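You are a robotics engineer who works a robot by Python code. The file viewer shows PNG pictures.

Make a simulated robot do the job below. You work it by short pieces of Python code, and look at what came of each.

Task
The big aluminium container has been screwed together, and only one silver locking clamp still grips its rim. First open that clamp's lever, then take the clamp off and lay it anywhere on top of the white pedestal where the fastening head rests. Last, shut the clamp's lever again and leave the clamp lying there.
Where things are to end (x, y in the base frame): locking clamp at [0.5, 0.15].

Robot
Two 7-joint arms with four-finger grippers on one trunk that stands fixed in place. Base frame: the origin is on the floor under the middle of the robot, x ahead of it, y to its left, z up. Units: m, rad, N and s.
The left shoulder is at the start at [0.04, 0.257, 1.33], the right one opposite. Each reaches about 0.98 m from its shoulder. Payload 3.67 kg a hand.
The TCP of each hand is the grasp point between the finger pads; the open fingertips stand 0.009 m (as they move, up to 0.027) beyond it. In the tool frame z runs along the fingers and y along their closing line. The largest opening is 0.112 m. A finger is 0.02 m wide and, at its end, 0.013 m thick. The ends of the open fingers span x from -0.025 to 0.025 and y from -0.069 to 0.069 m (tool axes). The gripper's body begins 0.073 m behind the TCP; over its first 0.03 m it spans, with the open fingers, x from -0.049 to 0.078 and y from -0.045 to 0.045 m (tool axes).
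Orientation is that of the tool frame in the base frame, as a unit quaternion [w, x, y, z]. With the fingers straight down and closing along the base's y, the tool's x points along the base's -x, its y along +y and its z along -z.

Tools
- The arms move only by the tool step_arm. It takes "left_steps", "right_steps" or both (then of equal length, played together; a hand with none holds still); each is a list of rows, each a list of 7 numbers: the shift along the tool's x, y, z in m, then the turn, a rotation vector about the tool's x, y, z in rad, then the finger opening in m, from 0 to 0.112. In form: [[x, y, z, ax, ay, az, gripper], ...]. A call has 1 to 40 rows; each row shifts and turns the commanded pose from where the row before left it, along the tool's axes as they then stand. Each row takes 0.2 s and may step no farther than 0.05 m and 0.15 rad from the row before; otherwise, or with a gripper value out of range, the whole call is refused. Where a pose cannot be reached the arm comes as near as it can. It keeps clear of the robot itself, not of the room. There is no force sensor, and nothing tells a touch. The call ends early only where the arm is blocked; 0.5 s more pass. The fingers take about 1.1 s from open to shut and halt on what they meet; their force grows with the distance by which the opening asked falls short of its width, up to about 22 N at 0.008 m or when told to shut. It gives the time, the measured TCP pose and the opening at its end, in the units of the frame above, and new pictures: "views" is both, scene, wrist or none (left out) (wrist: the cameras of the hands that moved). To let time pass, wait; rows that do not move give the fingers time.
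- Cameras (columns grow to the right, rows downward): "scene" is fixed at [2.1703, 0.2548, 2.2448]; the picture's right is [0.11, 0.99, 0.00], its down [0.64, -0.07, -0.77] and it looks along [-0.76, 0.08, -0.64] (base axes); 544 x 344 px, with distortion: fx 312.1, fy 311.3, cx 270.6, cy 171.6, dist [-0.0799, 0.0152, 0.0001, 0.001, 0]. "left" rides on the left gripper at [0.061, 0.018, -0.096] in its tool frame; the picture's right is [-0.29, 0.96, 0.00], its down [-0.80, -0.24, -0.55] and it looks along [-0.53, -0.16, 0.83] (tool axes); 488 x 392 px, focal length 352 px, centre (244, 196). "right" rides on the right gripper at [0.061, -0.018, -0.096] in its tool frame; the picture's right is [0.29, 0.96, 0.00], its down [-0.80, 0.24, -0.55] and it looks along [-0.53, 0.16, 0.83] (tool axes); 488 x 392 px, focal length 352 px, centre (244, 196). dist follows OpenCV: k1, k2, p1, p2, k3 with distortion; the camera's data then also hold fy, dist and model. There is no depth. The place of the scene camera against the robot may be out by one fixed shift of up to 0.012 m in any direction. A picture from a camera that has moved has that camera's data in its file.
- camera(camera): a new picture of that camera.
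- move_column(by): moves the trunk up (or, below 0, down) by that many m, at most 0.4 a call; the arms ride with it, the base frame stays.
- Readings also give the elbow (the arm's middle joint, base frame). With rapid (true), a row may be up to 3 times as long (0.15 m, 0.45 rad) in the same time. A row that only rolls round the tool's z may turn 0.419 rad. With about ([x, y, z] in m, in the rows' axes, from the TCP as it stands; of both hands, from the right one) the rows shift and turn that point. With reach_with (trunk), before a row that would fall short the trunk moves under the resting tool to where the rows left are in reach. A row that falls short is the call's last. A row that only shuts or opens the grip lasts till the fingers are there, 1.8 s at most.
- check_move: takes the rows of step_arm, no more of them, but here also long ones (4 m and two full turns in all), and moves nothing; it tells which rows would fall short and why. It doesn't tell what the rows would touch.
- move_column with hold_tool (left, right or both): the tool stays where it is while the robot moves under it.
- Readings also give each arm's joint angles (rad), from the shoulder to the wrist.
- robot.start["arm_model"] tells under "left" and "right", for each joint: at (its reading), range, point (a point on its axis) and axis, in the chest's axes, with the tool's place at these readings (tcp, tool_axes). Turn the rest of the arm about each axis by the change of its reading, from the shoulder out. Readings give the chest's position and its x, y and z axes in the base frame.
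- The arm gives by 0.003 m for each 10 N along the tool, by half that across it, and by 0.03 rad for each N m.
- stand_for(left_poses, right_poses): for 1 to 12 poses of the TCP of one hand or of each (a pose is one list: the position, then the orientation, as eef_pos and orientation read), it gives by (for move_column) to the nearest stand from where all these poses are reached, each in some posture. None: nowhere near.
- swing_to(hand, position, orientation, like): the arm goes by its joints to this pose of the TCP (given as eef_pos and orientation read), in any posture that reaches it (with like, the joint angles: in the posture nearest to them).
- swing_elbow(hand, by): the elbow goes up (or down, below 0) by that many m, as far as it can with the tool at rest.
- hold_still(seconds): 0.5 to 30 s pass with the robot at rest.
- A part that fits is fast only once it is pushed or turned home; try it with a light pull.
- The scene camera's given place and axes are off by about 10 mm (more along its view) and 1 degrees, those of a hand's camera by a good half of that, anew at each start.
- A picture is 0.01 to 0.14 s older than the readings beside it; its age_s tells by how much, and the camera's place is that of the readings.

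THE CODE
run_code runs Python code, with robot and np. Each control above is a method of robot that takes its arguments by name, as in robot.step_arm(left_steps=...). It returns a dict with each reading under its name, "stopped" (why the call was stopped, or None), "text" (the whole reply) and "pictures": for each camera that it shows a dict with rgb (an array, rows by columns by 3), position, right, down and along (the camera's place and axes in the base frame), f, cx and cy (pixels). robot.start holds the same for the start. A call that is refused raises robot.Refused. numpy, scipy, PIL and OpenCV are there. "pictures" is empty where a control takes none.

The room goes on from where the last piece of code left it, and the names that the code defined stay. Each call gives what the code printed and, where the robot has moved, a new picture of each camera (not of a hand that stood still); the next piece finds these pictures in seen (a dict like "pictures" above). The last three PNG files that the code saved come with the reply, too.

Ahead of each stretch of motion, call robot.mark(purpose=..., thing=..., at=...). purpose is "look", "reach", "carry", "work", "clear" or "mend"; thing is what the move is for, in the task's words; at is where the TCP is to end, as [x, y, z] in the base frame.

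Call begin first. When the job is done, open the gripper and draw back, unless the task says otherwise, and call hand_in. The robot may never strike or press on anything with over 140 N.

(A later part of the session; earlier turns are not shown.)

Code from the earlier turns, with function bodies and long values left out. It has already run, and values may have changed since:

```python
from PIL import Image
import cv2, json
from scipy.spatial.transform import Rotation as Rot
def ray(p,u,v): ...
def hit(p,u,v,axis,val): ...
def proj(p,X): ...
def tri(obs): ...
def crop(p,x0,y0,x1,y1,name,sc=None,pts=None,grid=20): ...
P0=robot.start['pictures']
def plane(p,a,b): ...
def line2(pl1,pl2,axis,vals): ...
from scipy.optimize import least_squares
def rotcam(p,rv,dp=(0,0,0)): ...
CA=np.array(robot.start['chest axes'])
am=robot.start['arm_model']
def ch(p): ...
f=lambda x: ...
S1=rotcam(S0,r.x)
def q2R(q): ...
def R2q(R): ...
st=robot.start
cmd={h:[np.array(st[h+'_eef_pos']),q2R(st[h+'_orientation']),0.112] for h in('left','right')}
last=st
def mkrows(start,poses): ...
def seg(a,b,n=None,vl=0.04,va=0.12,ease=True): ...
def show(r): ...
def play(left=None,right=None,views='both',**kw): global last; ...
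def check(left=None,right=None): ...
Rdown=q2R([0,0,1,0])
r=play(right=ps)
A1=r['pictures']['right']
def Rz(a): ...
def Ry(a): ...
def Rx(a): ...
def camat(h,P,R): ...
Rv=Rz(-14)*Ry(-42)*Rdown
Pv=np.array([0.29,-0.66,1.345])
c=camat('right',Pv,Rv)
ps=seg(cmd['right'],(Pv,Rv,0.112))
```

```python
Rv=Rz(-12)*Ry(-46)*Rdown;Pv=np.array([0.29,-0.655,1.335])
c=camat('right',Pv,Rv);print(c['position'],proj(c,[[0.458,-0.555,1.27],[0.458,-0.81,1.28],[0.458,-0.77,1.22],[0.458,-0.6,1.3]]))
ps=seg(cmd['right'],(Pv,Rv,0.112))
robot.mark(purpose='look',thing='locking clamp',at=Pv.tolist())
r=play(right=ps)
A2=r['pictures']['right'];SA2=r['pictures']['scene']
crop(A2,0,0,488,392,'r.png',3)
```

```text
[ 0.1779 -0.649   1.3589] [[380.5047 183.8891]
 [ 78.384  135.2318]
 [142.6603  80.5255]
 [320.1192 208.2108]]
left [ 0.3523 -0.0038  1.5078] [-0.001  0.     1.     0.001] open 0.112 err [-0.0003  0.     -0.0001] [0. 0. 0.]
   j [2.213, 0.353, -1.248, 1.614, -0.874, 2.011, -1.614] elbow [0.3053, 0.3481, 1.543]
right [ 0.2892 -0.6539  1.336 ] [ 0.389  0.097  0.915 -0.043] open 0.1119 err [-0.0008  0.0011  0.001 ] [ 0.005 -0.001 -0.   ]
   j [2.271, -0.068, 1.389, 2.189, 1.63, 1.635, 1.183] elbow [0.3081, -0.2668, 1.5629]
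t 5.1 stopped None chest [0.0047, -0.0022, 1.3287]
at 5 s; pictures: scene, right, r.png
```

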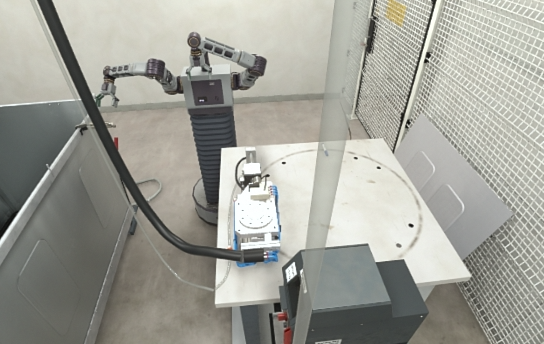

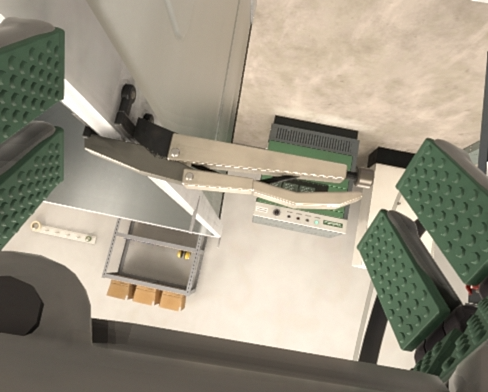

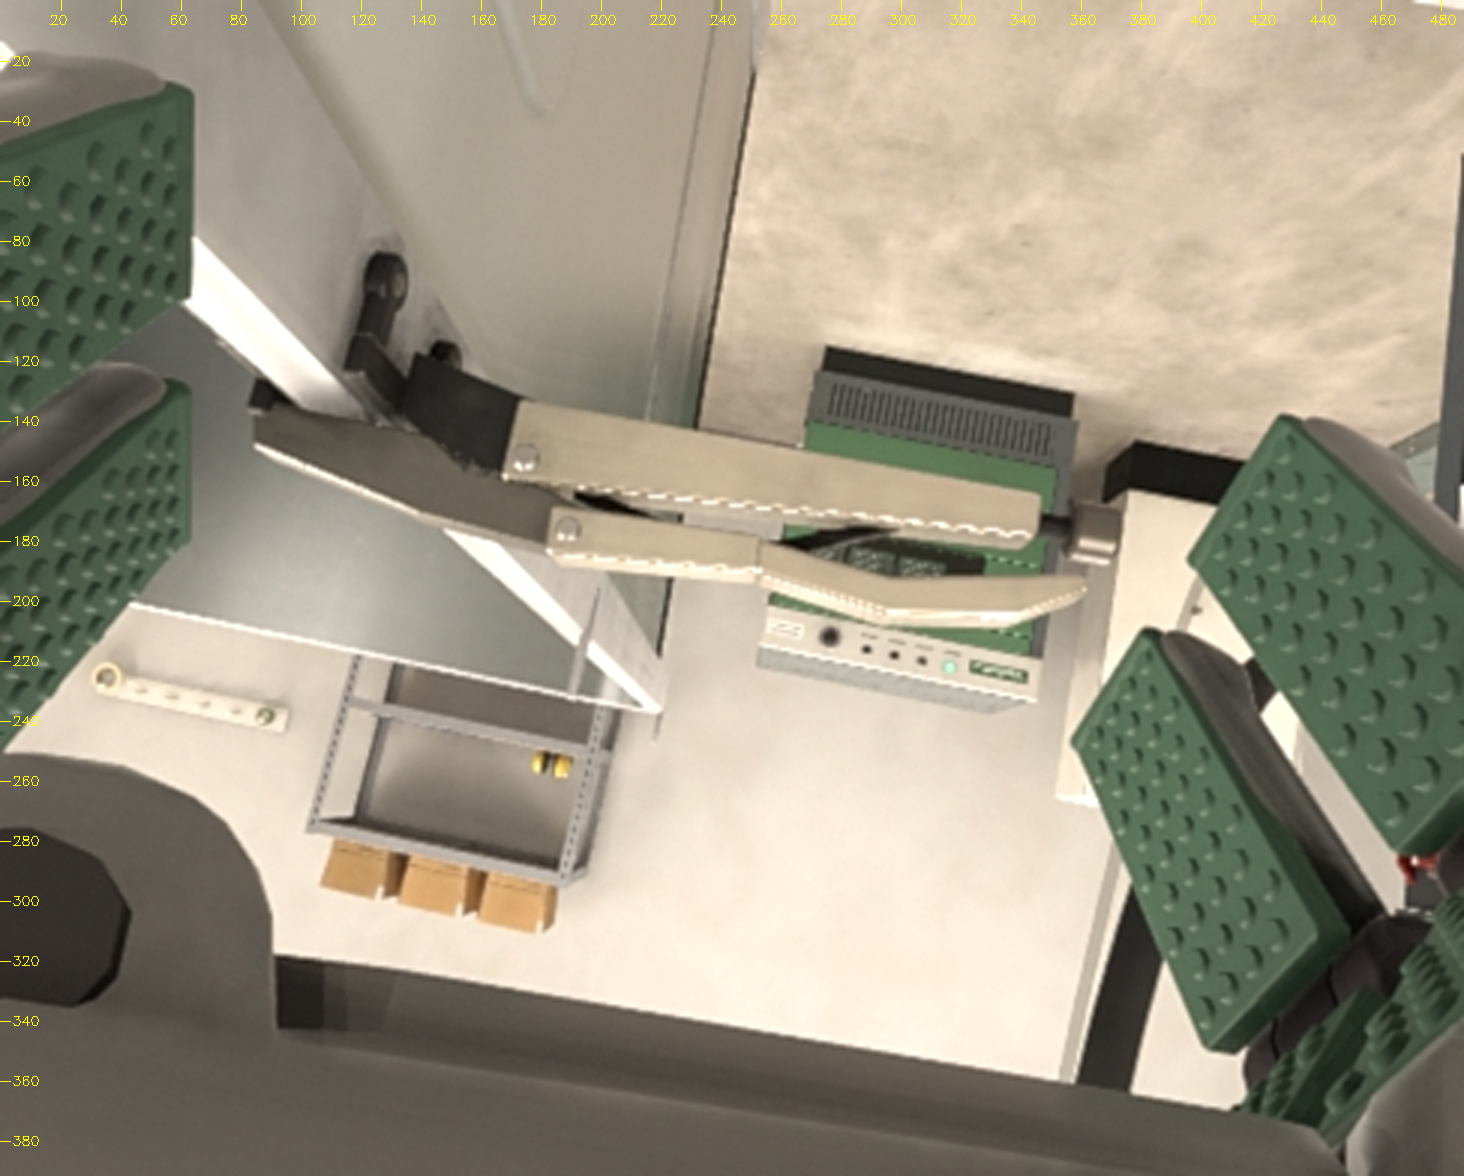

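```python
ims=[robot.camera(camera='right')['pictures']['right']['rgb'].astype(float) for i in range(4)]
A2=dict(A2);A2['rgb']=np.mean(ims,0).astype(np.uint8)
print('knob',tri([(A1,189.5,212),(A2,364.5,177.5)]))
print('knob+scene',tri([(A1,189.5,212),(A2,364.5,177.5),(S1,114.3,125.7)]))
print('handle end near top corner',tri([(A1,173.5,207.5),(A2,345,178.5)]))
print('handle end near bottom corner',tri([(A1,175,201),(A2,345.5,164)]))
print('lever kink near top',tri([(A1,102,205.5),(A2,252.5,190)]))
def rectify(p,org,e1,e2,w,h,res,name,grid=0.01,lab=(1,2),pts=None,gamma=1):
    # image x along e1, image y along e2, from org
    org,e1,e2=map(np.array,(org,e1,e2))
    W,H=int(w/res),int(h/res)
    i,j=np.meshgrid(np.arange(W),np.arange(H))
    X=org+i[...,None]*res*e1+j[...,None]*res*e2
    uv=proj(p,X.reshape(-1,3)).reshape(H,W,2).astype(np.float32)
    im=cv2.remap(np.ascontiguousarray(p['rgb']),uv[...,0],uv[...,1],cv2.INTER_CUBIC)
    if gamma!=1: im=(255*(im/255.)**gamma).astype(np.uint8)
    ov=im.copy()
    for k in range(int(w/grid)+1):
        x=int(round(k*grid/res));cv2.line(ov,(x,0),(x,H),(0,255,255),1)
        if k%2==0: cv2.putText(im,'%.2f'%(org+k*grid*e1)[lab[0]],(x-15,14),0,0.45,(255,0,0),1);cv2.putText(ov,'%.2f'%(org+k*grid*e1)[lab[0]],(x-15,14),0,0.45,(255,0,0),1)
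    for k in range(int(h/grid)+1):
        y=int(round(k*grid/res));cv2.line(ov,(0,y),(W,y),(0,255,255),1)
        cv2.putText(im,'%.2f'%(org+k*grid*e2)[lab[1]],(0,y+4),0,0.45,(255,0,0),1);cv2.putText(ov,'%.2f'%(org+k*grid*e2)[lab[1]],(0,y+4),0,0.45,(255,0,0),1)
    im=cv2.addWeighted(im,0.8,ov,0.2,0)
    if pts is not None:
        for q in pts: cv2.circle(im,(int((np.array(q)-org)@e1/res),int((np.array(q)-org)@e2/res)),4,(255,0,0),-1)
    Image.fromarray(im).save(name)
crop(A2,60,70,230,200,'r.png',8,grid=10)
```

```text
knob (array([ 0.4607, -0.5659,  1.267 ]), [0.0002, 0.0002])
knob+scene (array([ 0.4568, -0.5638,  1.2688]), [0.0028, 0.0033, 0.0057])
handle end near top corner (array([ 0.4543, -0.5839,  1.2735]), [0.0007, 0.0007])
handle end near bottom corner (array([ 0.4544, -0.5849,  1.261 ]), [0.0001, 0.0001])
lever kink near top (array([ 0.4545, -0.6553,  1.2984]), [0.0002, 0.0002])
at 5 s; pictures: r.png
```

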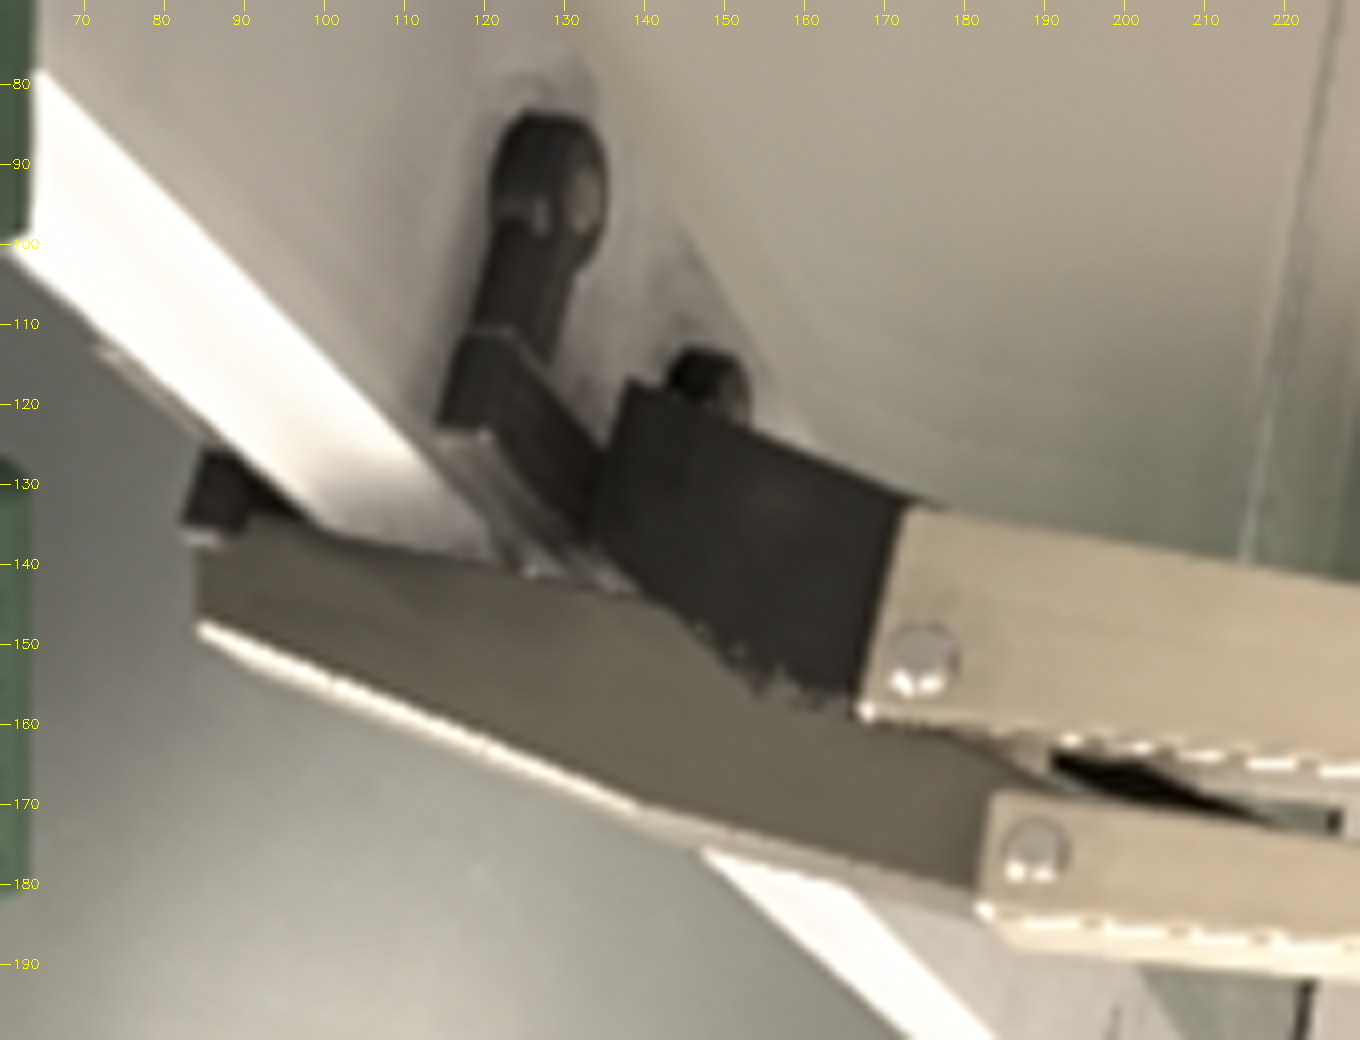

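```python
rectify(A2,[0.4545,-0.54,1.34],[0,-1,0],[0,0,-1],0.30,0.14,0.0002,'side.png')
rectify(A1,[0.4545,-0.54,1.34],[0,-1,0],[0,0,-1],0.30,0.14,0.0002,'side1.png')
print('rivets',hit(A2,174.8,152.2,0,0.453),hit(A2,188.8,176,0,0.453))
# rim lines (along x): top outer / inner edges
for nm,a_,b_ in (('outer',(65,79),(121,135)),('inner',(62,101),(99,135))):
    pl=plane(A2,a_,b_);print(nm,pl)
print('rim from scene', line2(plane(A2,(65,79),(121,135)),plane(S1,(79,129),(0,245)),0,[0.3,0.46,0.6]))
```

```text
rivets [ 0.453  -0.7246  1.2806] [ 0.453  -0.7084  1.298 ]
outer (array([ 0.0144, -0.5369,  0.8435]), np.float64(1.4971343334812621))
inner (array([-0.0054, -0.4983,  0.867 ]), np.float64(1.500601380290399))
rim from scene [[ 0.3    -0.7536  1.2901]
 [ 0.46   -0.7606  1.2829]
 [ 0.6    -0.7667  1.2766]]
at 5 s; pictures: side.png, side1.png
```

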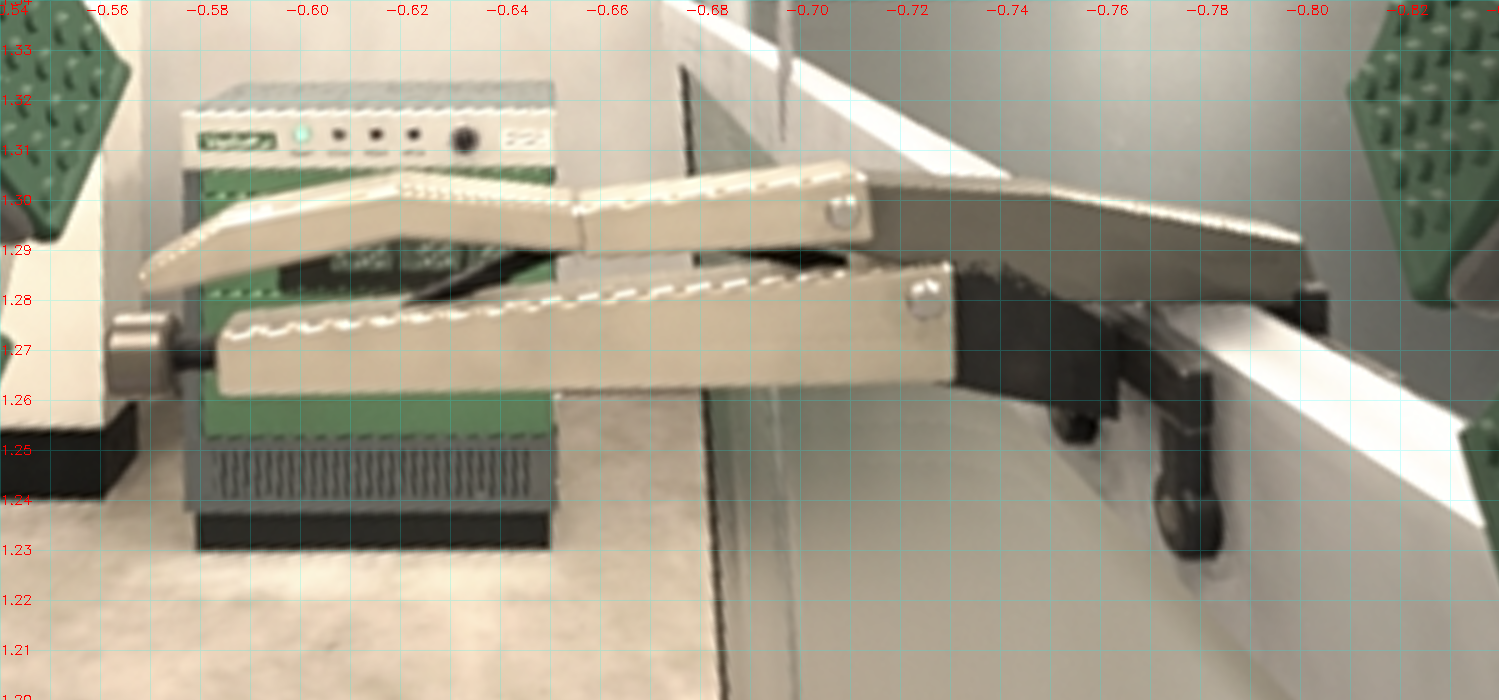

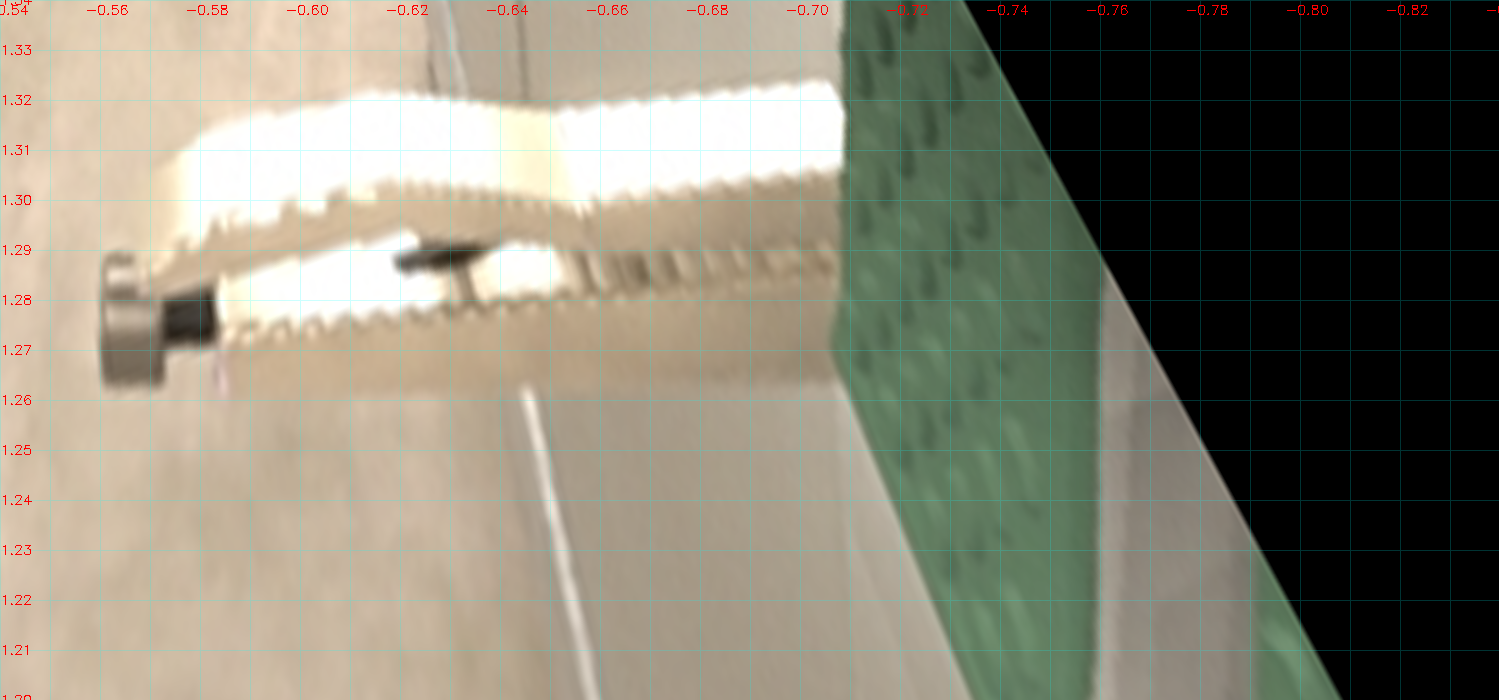

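```python
XC=0.4615
PIV=np.array([XC,-0.7084,1.298])
def Rgrip(phi,yaw=0): return Rz(yaw)*Rx(-phi)*Rz(-90)*Rdown   # phi>0: fingers lean toward -y
print(Rgrip(10).as_matrix())
def about(pose,c,R):
    return (c+R.apply(pose[0]-c),R*pose[1],pose[2])
def fk(h,q,dz=0):
    m=am[h];R=Rot.identity();t=np.zeros(3);pts=[]
    for i in range(7):
        a=np.array(m['axis'][i]);p=np.array(m['point'][i]);Ri=Rot.from_rotvec(a/np.linalg.norm(a)*(q[i]-m['at'][i]))
        pts.append(ch(R.apply(p)+t)+[0,0,dz])
        t=R.apply(p-Ri.apply(p))+t;R=R*Ri
    Rt=Rot.from_matrix(CA.T)*R*Rot.from_matrix(np.array(m['tool_axes']).T)
    return ch(R.apply(m['tcp'])+t)+[0,0,dz],Rt,pts
print(fk('right',last['right_joint angles'])[0],R2q(fk('right',last['right_joint angles'])[1]))
def ik(h,P,R,q0,dz=0,w=0.01):
    lo,hi=np.array(am[h]['range']).T
    def f(q):
        p,r_,_=fk(h,q,dz);return np.r_[(p-P)*10,(r_.inv()*R).as_rotvec()*2,(q-q0)*w]
    s=least_squares(f,np.clip(q0,lo+1e-3,hi-1e-3),bounds=(lo,hi));return s.x,np.linalg.norm(s.fun[:6])
for dz in(0,0.06):
  q=np.array(last['right_joint angles'])
  G=(np.array([XC,-0.615,1.311]),Rgrip(10),0.0)
  for th in(0,10,20,30,40,50):
    p=about(G,PIV,Rx(th));q,e=ik('right',p[0],p[1],q,dz);print(dz,th,p[0],q.round(2),round(e,3),fk('right',q,dz)[2][3])
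H=(np.array([XC,-0.61,1.355]),Rgrip(10),0.04)
ps=seg(cmd['right'],H)+[G]+[about(G,PIV,Rx(t)) for t in range(5,50,5)]
check(right=ps)
```

```text
[[-0.      1.      0.    ]
 [ 0.9848  0.     -0.1736]
 [-0.1736 -0.     -0.9848]]
[ 0.2831 -0.6513  1.3394] [np.float64(0.39134848627274854), np.float64(0.09693234011120978), np.float64(0.914071286536313), np.float64(-0.043865326425810924)]
0 0 [ 0.4615 -0.615   1.311 ] [ 1.55 -0.16  1.07  1.7   1.57  1.89  3.  ] 0.414 [ 0.3914 -0.2289  1.3366]
0 10 [ 0.4615 -0.6187  1.327 ] [ 1.64 -0.08  1.12  1.58  1.52  2.01  3.  ] 0.432 [ 0.3905 -0.2582  1.3681]
0 20 [ 0.4615 -0.6251  1.3422] [ 1.81 -0.04  1.27  1.48  1.39  2.01  3.  ] 0.504 [ 0.3796 -0.2751  1.4231]
0 30 [ 0.4615 -0.634   1.356 ] [1.96 0.03 1.42 1.39 1.27 2.01 3.  ] 0.633 [ 0.3617 -0.298   1.4682]
0 40 [ 0.4615 -0.6452  1.368 ] [2.09 0.1  1.55 1.32 1.17 2.01 3.  ] 0.808 [ 0.3404 -0.3236  1.5022]
0 50 [ 0.4615 -0.6583  1.3779] [2.19 0.17 1.66 1.26 1.08 2.01 3.  ] 1.017 [ 0.318  -0.3499  1.5259]
0.06 0 [ 0.4615 -0.615   1.311 ] [ 1.57 -0.24  1.24  1.78  1.57  1.73  3.  ] 0.409 [ 0.3884 -0.2036  1.399 ]
0.06 10 [ 0.4615 -0.6187  1.327 ] [ 1.58 -0.12  1.21  1.65  1.57  1.93  3.  ] 0.414 [ 0.3921 -0.2462  1.4049]
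0.06 20 [ 0.4615 -0.6251  1.3422] [ 1.69 -0.03  1.29  1.54  1.49  2.01  3.  ] 0.445 [ 0.3884 -0.276   1.4403]
0.06 30 [ 0.4615 -0.634   1.356 ] [1.85 0.03 1.43 1.44 1.36 2.01 3.  ] 0.534 [ 0.3752 -0.3013  1.4899]
0.06 40 [ 0.4615 -0.6452  1.368 ] [1.98 0.12 1.57 1.35 1.25 2.01 3.  ] 0.678 [ 0.356  -0.33    1.5283]
0.06 50 [ 0.4615 -0.6583  1.3779] [2.09 0.2  1.69 1.28 1.15 2.01 3.  ] 0.865 [ 0.334  -0.3593  1.5555]
right hand would fall short: row 14, 15, 16, 21, 22, 23, 24, 25, 26 (row 14: joint 7 at its end (1 is at the shoulder); short by 0.004 m and 0.035 rad; another posture of the arm reaches the last pose; with reach_with the robot looks for a place from which the rows are in reach)
at 5 s; pictures: scene
```

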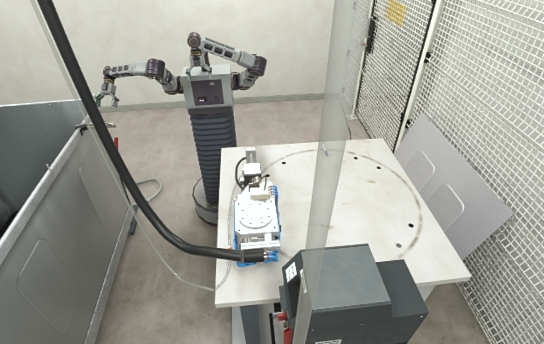

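```python
def Rg(phi,s,yaw=0): return Rz(yaw)*Rx(-phi)*Rz(90*s)*Rdown  # s=+1: camera on the jaws' side / upper side
q0=np.array(last['right_joint angles'])
for s in(1,-1):
 for phi in(10,30,50,70,90):
  for dz in(0,0.06):
   q=q0.copy()
   Hs=seg(cmd['right'],(np.array([XC,-0.61,1.355]),Rg(phi,s),0.04),n=4)
   for p in Hs:q,e=ik('right',p[0],p[1],q,dz)
   G=(np.array([XC,-0.612,1.311]),Rg(phi,s),0.0);out=[]
   for th in(0,20,30,40,50):
     p=about(G,PIV,Rx(th));q,e=ik('right',p[0],p[1],q,dz,w=0.003);out.append(round(e,2))
     if th in(0,):qa=q.round(2)
     if th in(40,):qb=q.round(2)
   print(s,phi,dz,[float(o) for o in out],qa,qb)
```

```text
1 10 0 [0.0, 0.0, 0.0, 0.0, 0.03] [ 1.95 -0.28  1.5   1.63  1.16  1.54  0.18] [2.35 0.33 1.96 0.99 0.84 2.01 0.48]
1 10 0.06 [0.0, 0.0, 0.0, 0.0, 0.0] [ 1.87 -0.3   1.55  1.7   1.25  1.47  0.16] [2.16 0.26 1.81 1.1  1.05 2.01 0.33]
1 30 0 [0.0, 0.0, 0.0, 0.0, 0.0] [ 1.55 -0.4   1.14  1.81  1.41  1.47  0.14] [1.98 0.07 1.39 1.23 1.26 2.01 0.21]
1 30 0.06 [0.0, 0.0, 0.0, 0.0, 0.0] [ 1.38 -0.4   1.1   1.87  1.55  1.48  0.15] [1.81 0.05 1.34 1.34 1.41 2.01 0.14]
1 50 0 [0.0, 0.0, 0.0, 0.0, 0.0] [ 1.14 -0.4   0.81  1.95  1.59  1.38  0.2 ] [ 1.66 -0.04  1.03  1.46  1.51  1.95  0.11]
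1 50 0.06 [0.0, 0.0, 0.0, 0.0, 0.0] [ 0.98 -0.4   0.8   1.99  1.69  1.37  0.26] [ 1.51 -0.05  1.02  1.56  1.63  1.94  0.1 ]
1 70 0 [0.0, 0.0, 0.0, 0.0, 0.0] [ 0.85 -0.4   0.65  2.04  1.6   1.15  0.35] [ 1.46 -0.16  0.88  1.66  1.57  1.73  0.1 ]
1 70 0.06 [0.0, 0.0, 0.0, 0.0, 0.0] [ 0.7  -0.4   0.65  2.05  1.65  1.14  0.46] [ 1.31 -0.17  0.88  1.75  1.68  1.72  0.12]
1 90 0 [0.0, 0.0, 0.0, 0.0, 0.0] [ 0.62 -0.39  0.59  2.06  1.45  0.88  0.62] [ 1.28 -0.29  0.8   1.84  1.57  1.43  0.14]
1 90 0.06 [0.0, 0.0, 0.0, 0.0, 0.0] [ 0.48 -0.36  0.57  2.04  1.46  0.91  0.77] [ 1.11 -0.28  0.79  1.9   1.68  1.43  0.18]
-1 10 0 [0.42, 0.5, 0.63, 0.81, 1.02] [ 1.54 -0.17  1.06  1.71  1.57  1.9   3.  ] [2.09 0.09 1.55 1.32 1.16 2.01 3.  ]
-1 10 0.06 [0.41, 0.44, 0.53, 0.68, 0.87] [ 1.56 -0.25  1.24  1.78  1.57  1.73  3.  ] [1.99 0.11 1.57 1.36 1.24 2.01 3.  ]
-1 30 0 [0.43, 0.42, 0.45, 0.55, 0.7] [ 1.48 -0.36  1.05  1.9   1.57  1.55  3.  ] [1.86 0.01 1.26 1.41 1.36 2.01 3.  ]
-1 30 0.06 [0.44, 0.41, 0.42, 0.47, 0.59] [ 1.44 -0.4   1.16  1.95  1.64  1.45  3.  ] [1.74 0.01 1.28 1.47 1.46 2.01 3.  ]
-1 50 0 [0.49, 0.41, 0.41, 0.43, 0.48] [ 1.2  -0.4   0.86  2.04  1.73  1.38  3.  ] [ 1.6  -0.03  0.97  1.55  1.57  1.98  3.  ]
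-1 50 0.06 [0.0, 0.0, 0.0, 0.0, 0.14] [ 2.64 -0.19  2.55  1.99  2.38 -0.56  1.78] [ 2.9   0.32  2.56  1.56  2.85 -1.11  1.04]
-1 70 0 [0.62, 0.45, 0.41, 0.4, 0.41] [ 0.92 -0.4   0.73  2.17  1.89  1.16  3.  ] [ 1.52 -0.21  0.95  1.75  1.57  1.66  3.  ]
-1 70 0.06 [0.0, 0.0, 0.0, 0.0, 0.0] [ 2.48 -0.33  2.55  2.05  1.94 -0.63  2.37] [ 2.87  0.14  2.57  1.75  2.61 -0.86  1.29]
-1 90 0 [0.0, 0.0, 0.0, 0.0, 0.0] [ 2.43 -0.38  2.55  2.06  1.68 -0.89  2.61] [ 2.87 -0.06  2.57  1.84  2.33 -0.8   1.56]
-1 90 0.06 [0.0, 0.0, 0.0, 0.0, 0.0] [ 2.28 -0.38  2.56  2.04  1.69 -0.89  2.74] [ 2.78 -0.05  2.57  1.9   2.26 -0.7   1.71]
at 5 s; pictures: none, as the robot has not moved
```

```python
def curve(a,ctrl,b,n,rot_end=1.0,rot_start=0.0,gs=(0,1)):
    from math import comb
    P=[np.array(a[0])]+[np.array(c,float) for c in ctrl]+[np.array(b[0],float)];k=len(P)-1
    tt=np.linspace(0,1,400);B=sum(comb(k,i)*np.outer((1-tt)**(k-i)*tt**i,P[i]) for i in range(k+1))
    L=np.r_[0,np.cumsum(np.linalg.norm(np.diff(B,axis=0),axis=1))]
    w=np.ones(n);w[0]=w[-1]=0.45
    if n>8: w[1]=w[-2]=0.8
    s=np.cumsum(w)/w.sum();rv=(a[1].inv()*b[1]).as_rotvec();out=[]
    for t in s:
        p=np.array([np.interp(t*L[-1],L,B[:,i]) for i in range(3)])
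        u=np.clip((t-rot_start)/(rot_end-rot_start),0,1);g=np.clip((t-gs[0])/(gs[1]-gs[0]),0,1)
        out.append((p,a[1]*Rot.from_rotvec(rv*u),a[2]+(b[2]-a[2])*g))
    return out
H=(np.array([XC,-0.604,1.358]),Rg(12,1),0.04)
ps=curve(cmd['right'],[[0.36,-0.62,1.40]],H,17)
rows=np.array(mkrows(cmd['right'],ps));print(np.linalg.norm(rows[:,:3],axis=1).max(),np.linalg.norm(rows[:,3:6],axis=1).max())
G=(np.array([XC,-0.612,1.311]),Rg(12,1),0.0)
check(right=ps+[G]+[about(G,PIV,Rx(t)) for t in range(5,50,5)])
```

```text
0.012354961689934304 0.1274753396783482
every row is in reach
at 5 s; pictures: scene
```

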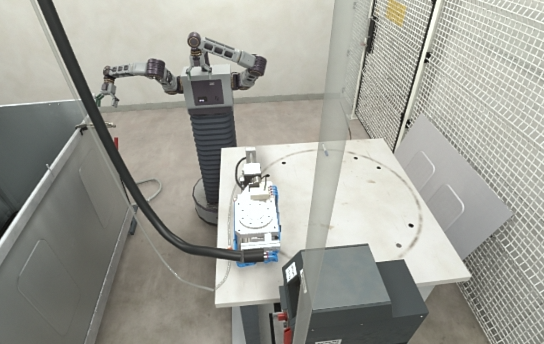

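```python
robot.mark(purpose='reach',thing="locking clamp's lever",at=H[0].tolist())
r=play(right=ps)
A3=r['pictures']['right'];SA3=r['pictures']['scene']
mod=[[XC+dx,y,z] for dx in(-0.007,0.007) for y,z in((-0.568,1.285),(-0.585,1.295),(-0.62,1.303),(-0.655,1.299),(-0.584,1.2735))]+[[XC,-0.561,1.267]]
crop(A3,0,0,488,392,'r.png',3,pts=proj(A3,mod))
```

```text
left [ 0.3524 -0.0038  1.5077] [-0.001  0.     1.     0.001] open 0.112 err [-0.0002  0.     -0.0002] [0. 0. 0.]
   j [2.215, 0.351, -1.248, 1.616, -0.874, 2.009, -1.613] elbow [0.3052, 0.3492, 1.5454]
right [ 0.4613 -0.6007  1.36  ] [-0.073 -0.703  0.704 -0.073] open 0.0393 err [-0.0002  0.0033  0.002 ] [-0.    -0.003  0.001]
   j [1.998, -0.307, 1.442, 1.611, 1.108, 1.595, 0.187] elbow [0.3521, -0.183, 1.4751]
t 9.2 stopped None chest [0.005, -0.0017, 1.3295]
at 9 s; pictures: scene, right, r.png
```

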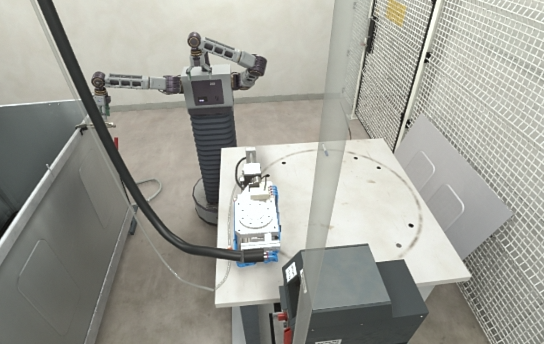

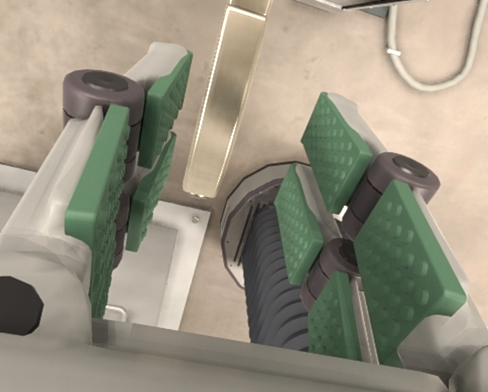

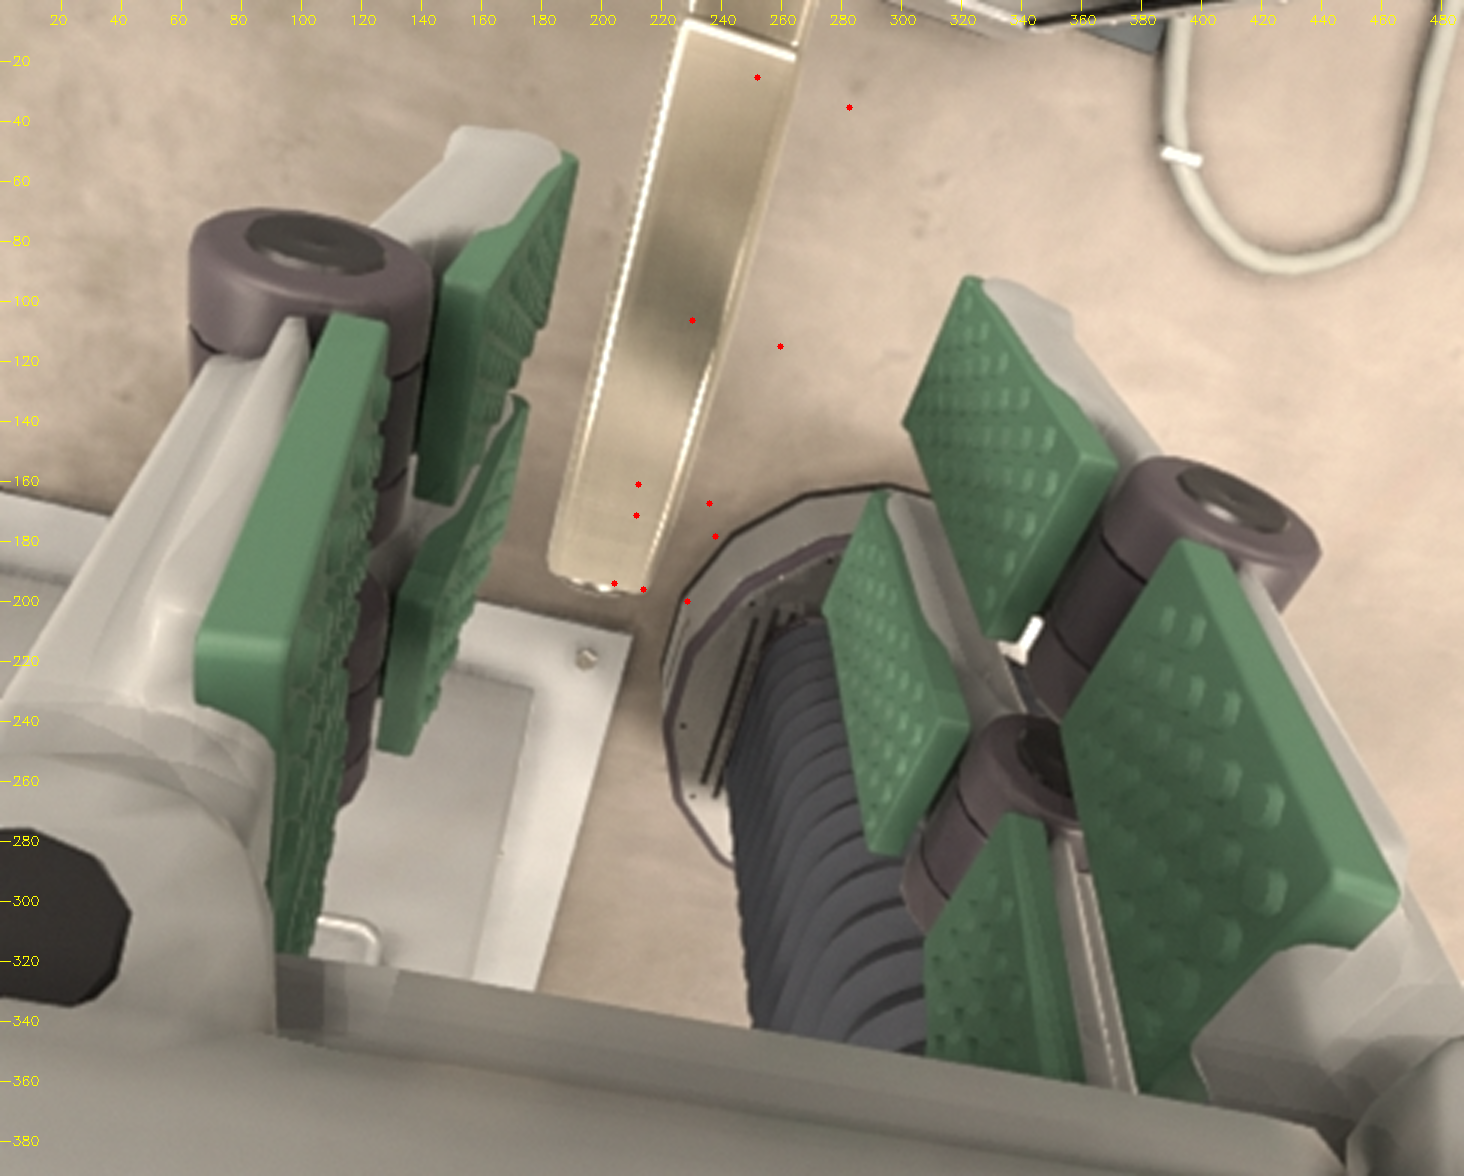

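```python
r3=last
ims=[robot.camera(camera='right')['pictures']['right']['rgb'].astype(float) for i in range(4)]
A3=dict(A3);A3['rgb']=np.mean(ims,0).astype(np.uint8)
def toolcam(p,P,R):
    q={k:R.inv().apply(p[k]) for k in('right','down','along')};q['position']=R.inv().apply(np.array(p['position'])-P);q.update(f=p['f'],cx=p['cx'],cy=p['cy']);return q
TC=toolcam(A3,np.array(r3['right_eef_pos']),q2R(r3['right_orientation']));print(TC)
def tips(op,z): return [[x,s*op/2,z] for s in(-1,1) for x in(0.025,0.005,-0.005,-0.025)]
crop(A2,0,0,488,392,'a.png',3,pts=proj(TC,tips(0.112,0.009)))
crop(A3,140,0,350,230,'b.png',5,pts=proj(TC,tips(0.0393,0.025)),grid=10)
print(proj(TC,tips(0.112,0.009)),proj(TC,tips(0.0393,0.025)))
```

```text
{'right': array([ 0.2895,  0.9572, -0.0003]), 'down': array([-0.7961,  0.2405, -0.5554]), 'along': array([-0.5315,  0.161 ,  0.8316]), 'position': array([ 0.0616, -0.0173, -0.096 ]), 'f': 351.6, 'cx': 244.0, 'cy': 196.0}
[[ 77.1777  61.3588]
 [ 74.8192 124.597 ]
 [ 73.8014 151.8871]
 [ 72.0212 199.62  ]
 [420.4775 161.72  ]
 [390.1994 207.8719]
 [376.8551 228.2122]
 [353.0988 264.4232]] [[206.0816  82.4865]
 [193.5543 134.7042]
 [188.027  157.7435]
 [178.1777 198.7983]
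 [312.9462 114.559 ]
 [292.6851 161.8632]
 [283.6925 182.8585]
 [267.5868 220.4609]]
at 9 s; pictures: a.png, b.png
```

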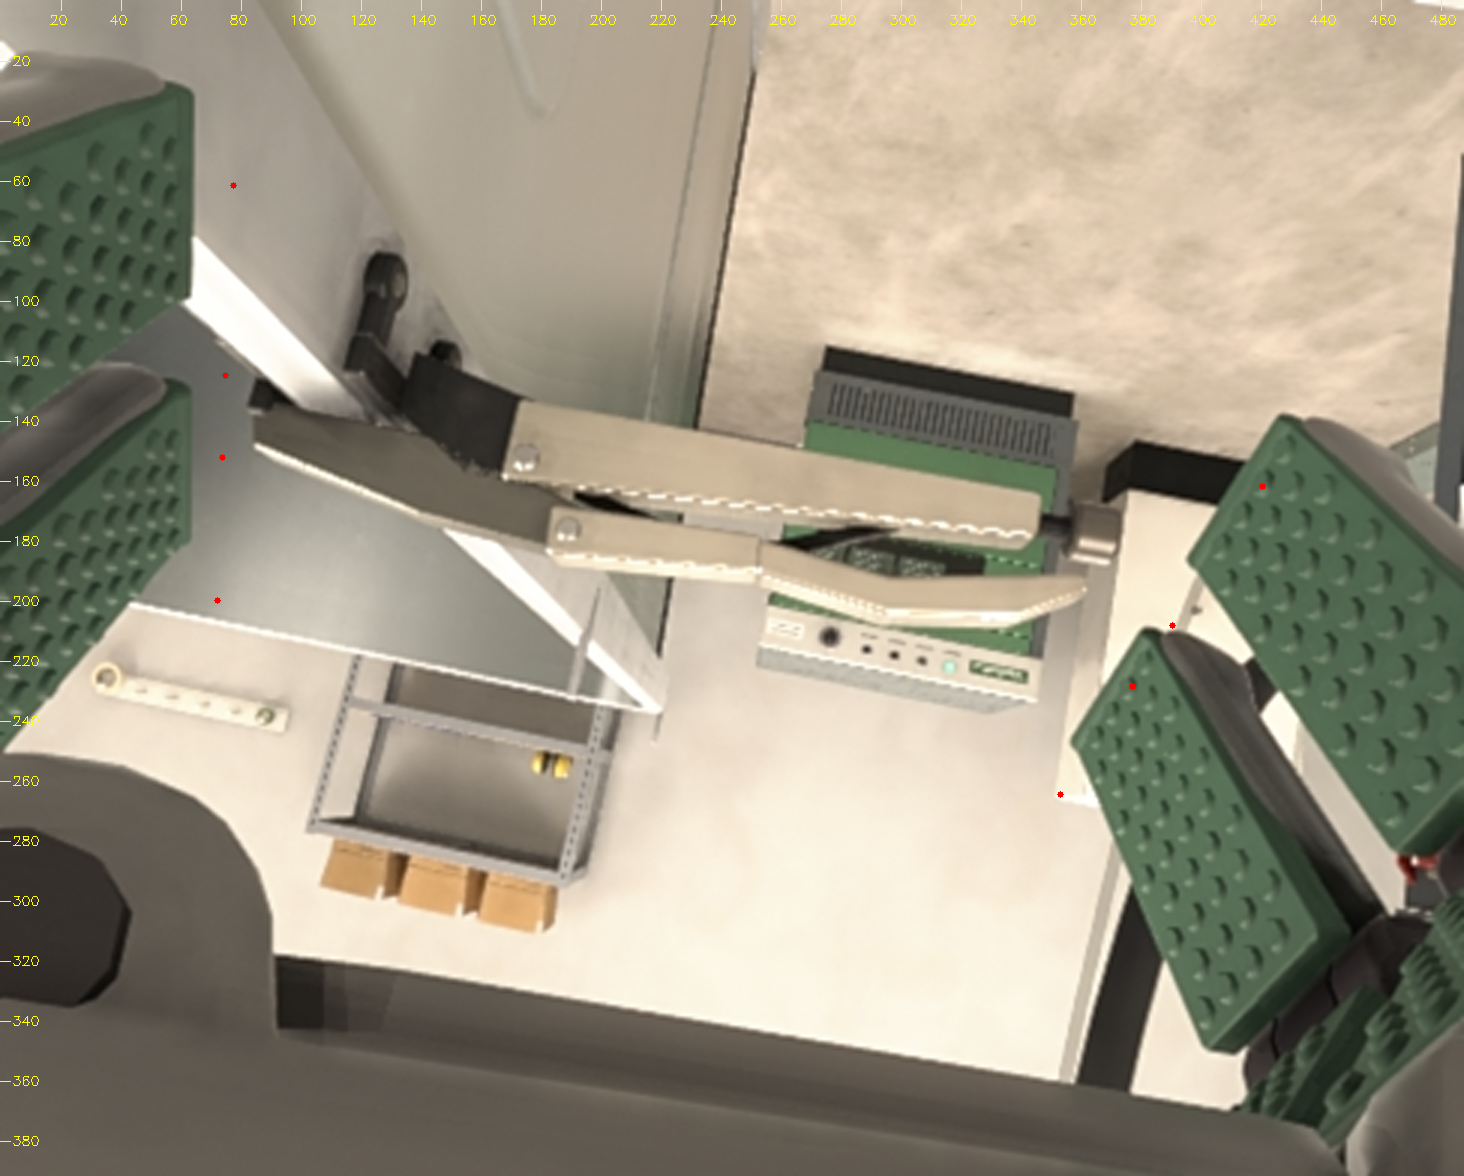

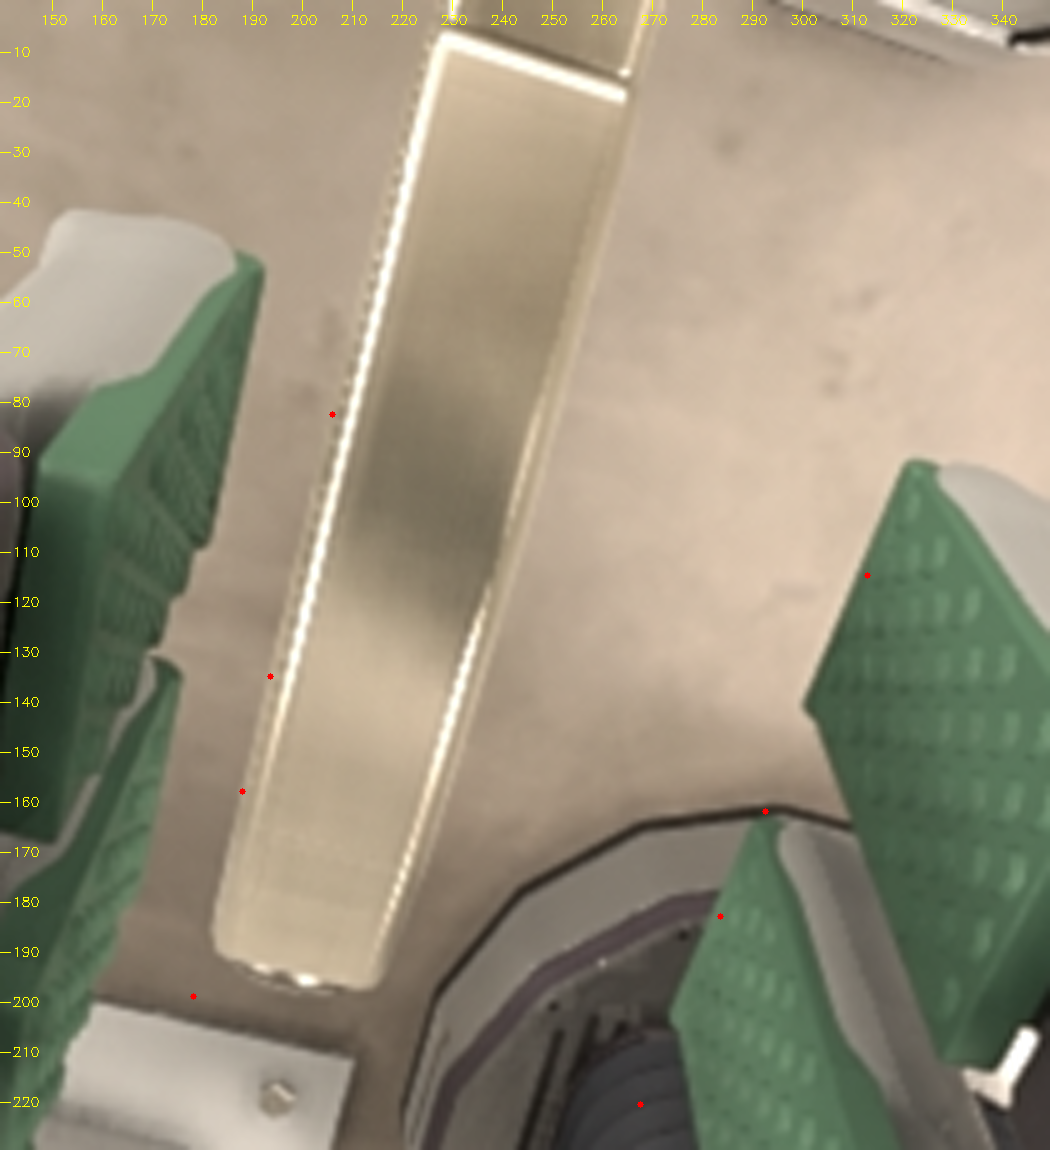

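```python
A0=P0['right']
def cam_corr(p,x):
    # x: rotvec (camera axes) and shift (camera axes)
    M=np.array([p['right'],p['down'],p['along']]).T
    M2=M@Rot.from_rotvec(x[:3]).as_matrix();q=dict(p)
    q['right'],q['down'],q['along']=M2.T;q['position']=np.array(p['position'])+M@x[3:6];return q
views={'A0':A0,'A1':A1,'A2':A2,'A3':A3}
W={'bolt':{'A0':(361.5,110.5),'A1':(379.5,57.5),'A3':(194.7,219)},
 'pc':{'A1':(375,39.5),'A3':(210,211)},
 'bolt2':{'A0':(277,278),'A1':(286,247.5)},
 'pc2':{'A0':(268,279),'A1':(276.5,249)},
 'pin':{'A0':(370,128),'A1':(389,77),'A3':(177,229)},
 'knob':{'A1':(189.5,212),'A2':(364.5,177.5)},
 'hb':{'A1':(175,201),'A2':(345.5,164)},
 'kink':{'A1':(102,205.5),'A2':(252.5,190),'A3':(265.5,18)},
 'tail':{'A2':(361,195.5),'A3':(215,197)},
}
fo=np.array([(64.5,29),(64,99),(63.5,127),(63,180),(427,137),(395,186),(381,208),(356,247)])
fc=np.array([(192.5,52.5),(181,109),(176,134),(166,180),(321.5,91),(300.5,140.5),(291,163),(274,202)])
names=list(W)
def res(x,pr=False):
    out=[x[:3]/0.008,x[3:6]/0.005,[x[7]/0.001,(x[8]-0.009)/0.001,(x[9]-0.025)/0.001]]
    c=cam_corr(TC,x)
    def tp(op,z): return [[xx,s*(op/2+x[7]),z] for s in(-1,1) for xx in(x[9],x[9]-0.02,0.02-x[9],-x[9])]
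    e1=proj(c,tp(0.112,x[8]))-fo;e2=proj(c,tp(0.0393,x[6]))-fc
    out+=[e1.ravel()/1.2,e2.ravel()/1.2]
    if pr: print(e1.round(1).tolist(),e2.round(1).tolist())
    for i,n in enumerate(names):
        X=x[10+3*i:13+3*i]
        for v,uv in W[n].items():
            e=proj(cam_corr(views[v],x),X)[0]-uv;out.append(e/1.2)
            if pr: print(n,v,X,e.round(1))
    return np.concatenate(out)
x0=np.r_[np.zeros(6),0.025,0,0.009,0.025,np.concatenate([tri([(views[v],*uv) for v,uv in W[n].items()])[0] for n in names])]
s=least_squares(res,x0,x_scale=0.01);res(s.x,True);print(s.x[:10])
cov=np.linalg.inv(s.jac.T@s.jac);print(np.sqrt(np.diag(cov))[:10])
XR=s.x[:6].copy()
```

```text
[[-1.5, 1.0], [-1.3, -3.0], [-1.0, 1.6], [-0.8, -2.6], [-0.4, 0.8], [1.3, -1.2], [-0.0, 0.6], [1.5, -1.9]] [[1.5, 1.8], [1.9, -0.7], [1.2, 1.7], [2.6, -2.4], [-1.4, 1.5], [-0.8, 0.0], [-1.7, 2.0], [-0.6, 0.8]]
bolt A0 [0.4003 0.1018 0.0196] [0.5 0.2]
bolt A1 [0.4003 0.1018 0.0196] [-0.2  0. ]
bolt A3 [0.4003 0.1018 0.0196] [ 0.2 -0.3]
pc A1 [0.3415 0.0548 0.0037] [-0.1 -0.1]
pc A3 [0.3415 0.0548 0.0037] [-0.1  0.1]
bolt2 A0 [1.5374 0.0904 0.0371] [0.2 0.1]
bolt2 A1 [1.5374 0.0904 0.0371] [-0.2 -0.1]
pc2 A0 [1.5816 0.047  0.0175] [0.2 0.1]
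pc2 A1 [1.5816 0.047  0.0175] [-0.2 -0.1]
pin A0 [0.4668 0.1846 0.0085] [ 0.5 -0.6]
pin A1 [0.4668 0.1846 0.0085] [-1.3  0.3]
pin A3 [0.4668 0.1846 0.0085] [-0.   0.9]
knob A1 [ 0.4672 -0.5613  1.2763] [ 0.8 -0.1]
knob A2 [ 0.4672 -0.5613  1.2763] [-0.6  0.1]
hb A1 [ 0.4613 -0.5803  1.2697] [ 0.8 -0.1]
hb A2 [ 0.4613 -0.5803  1.2697] [-0.6  0.1]
kink A1 [ 0.4611 -0.6519  1.3069] [-0.3  0.4]
kink A2 [ 0.4611 -0.6519  1.3069] [ 0.3 -0.3]
kink A3 [ 0.4611 -0.6519  1.3069] [0.1 0. ]
tail A2 [ 0.4604 -0.5628  1.2943] [0.9 0.6]
tail A3 [ 0.4604 -0.5628  1.2943] [ 0.  -0.7]
[-0.015   0.0032  0.0078  0.0001  0.0061 -0.0016  0.026   0.0037  0.0095
  0.0258]
[0.0037 0.0019 0.002  0.0003 0.0007 0.0009 0.0011 0.0002 0.0009 0.0001]
at 9 s; pictures: none, as the robot has not moved
```

```python
B1,B2,B3=[cam_corr(p,XR) for p in(A1,A2,A3)]
rectify(B2,[0.461,-0.54,1.34],[0,-1,0],[0,0,-1],0.30,0.14,0.0002,'side.png')
rectify(B3,[0.43,-0.66,1.307],[1,0,0],[0,1,0],0.08,0.12,0.00012,'top.png',lab=(0,1),grid=0.005)
print('rivets',hit(B2,174.8,152.2,0,0.460),hit(B2,188.8,176,0,0.460))
for uv,z in(((226,7),1.306),((266,19),1.306),((202,105),1.31),((242,112),1.31),((182,187),1.295),((215.5,195),1.295)): print(hit(B3,*uv,2,z))
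```

```text
rivets [ 0.46   -0.7229  1.2886] [ 0.46   -0.7065  1.3064]
[ 0.478  -0.6513  1.306 ]
[ 0.4607 -0.6517  1.306 ]
[ 0.4783 -0.6107  1.31  ]
[ 0.4603 -0.6125  1.31  ]
[ 0.4787 -0.5639  1.295 ]
[ 0.4604 -0.5639  1.295 ]
at 9 s; pictures: side.png, top.png
```

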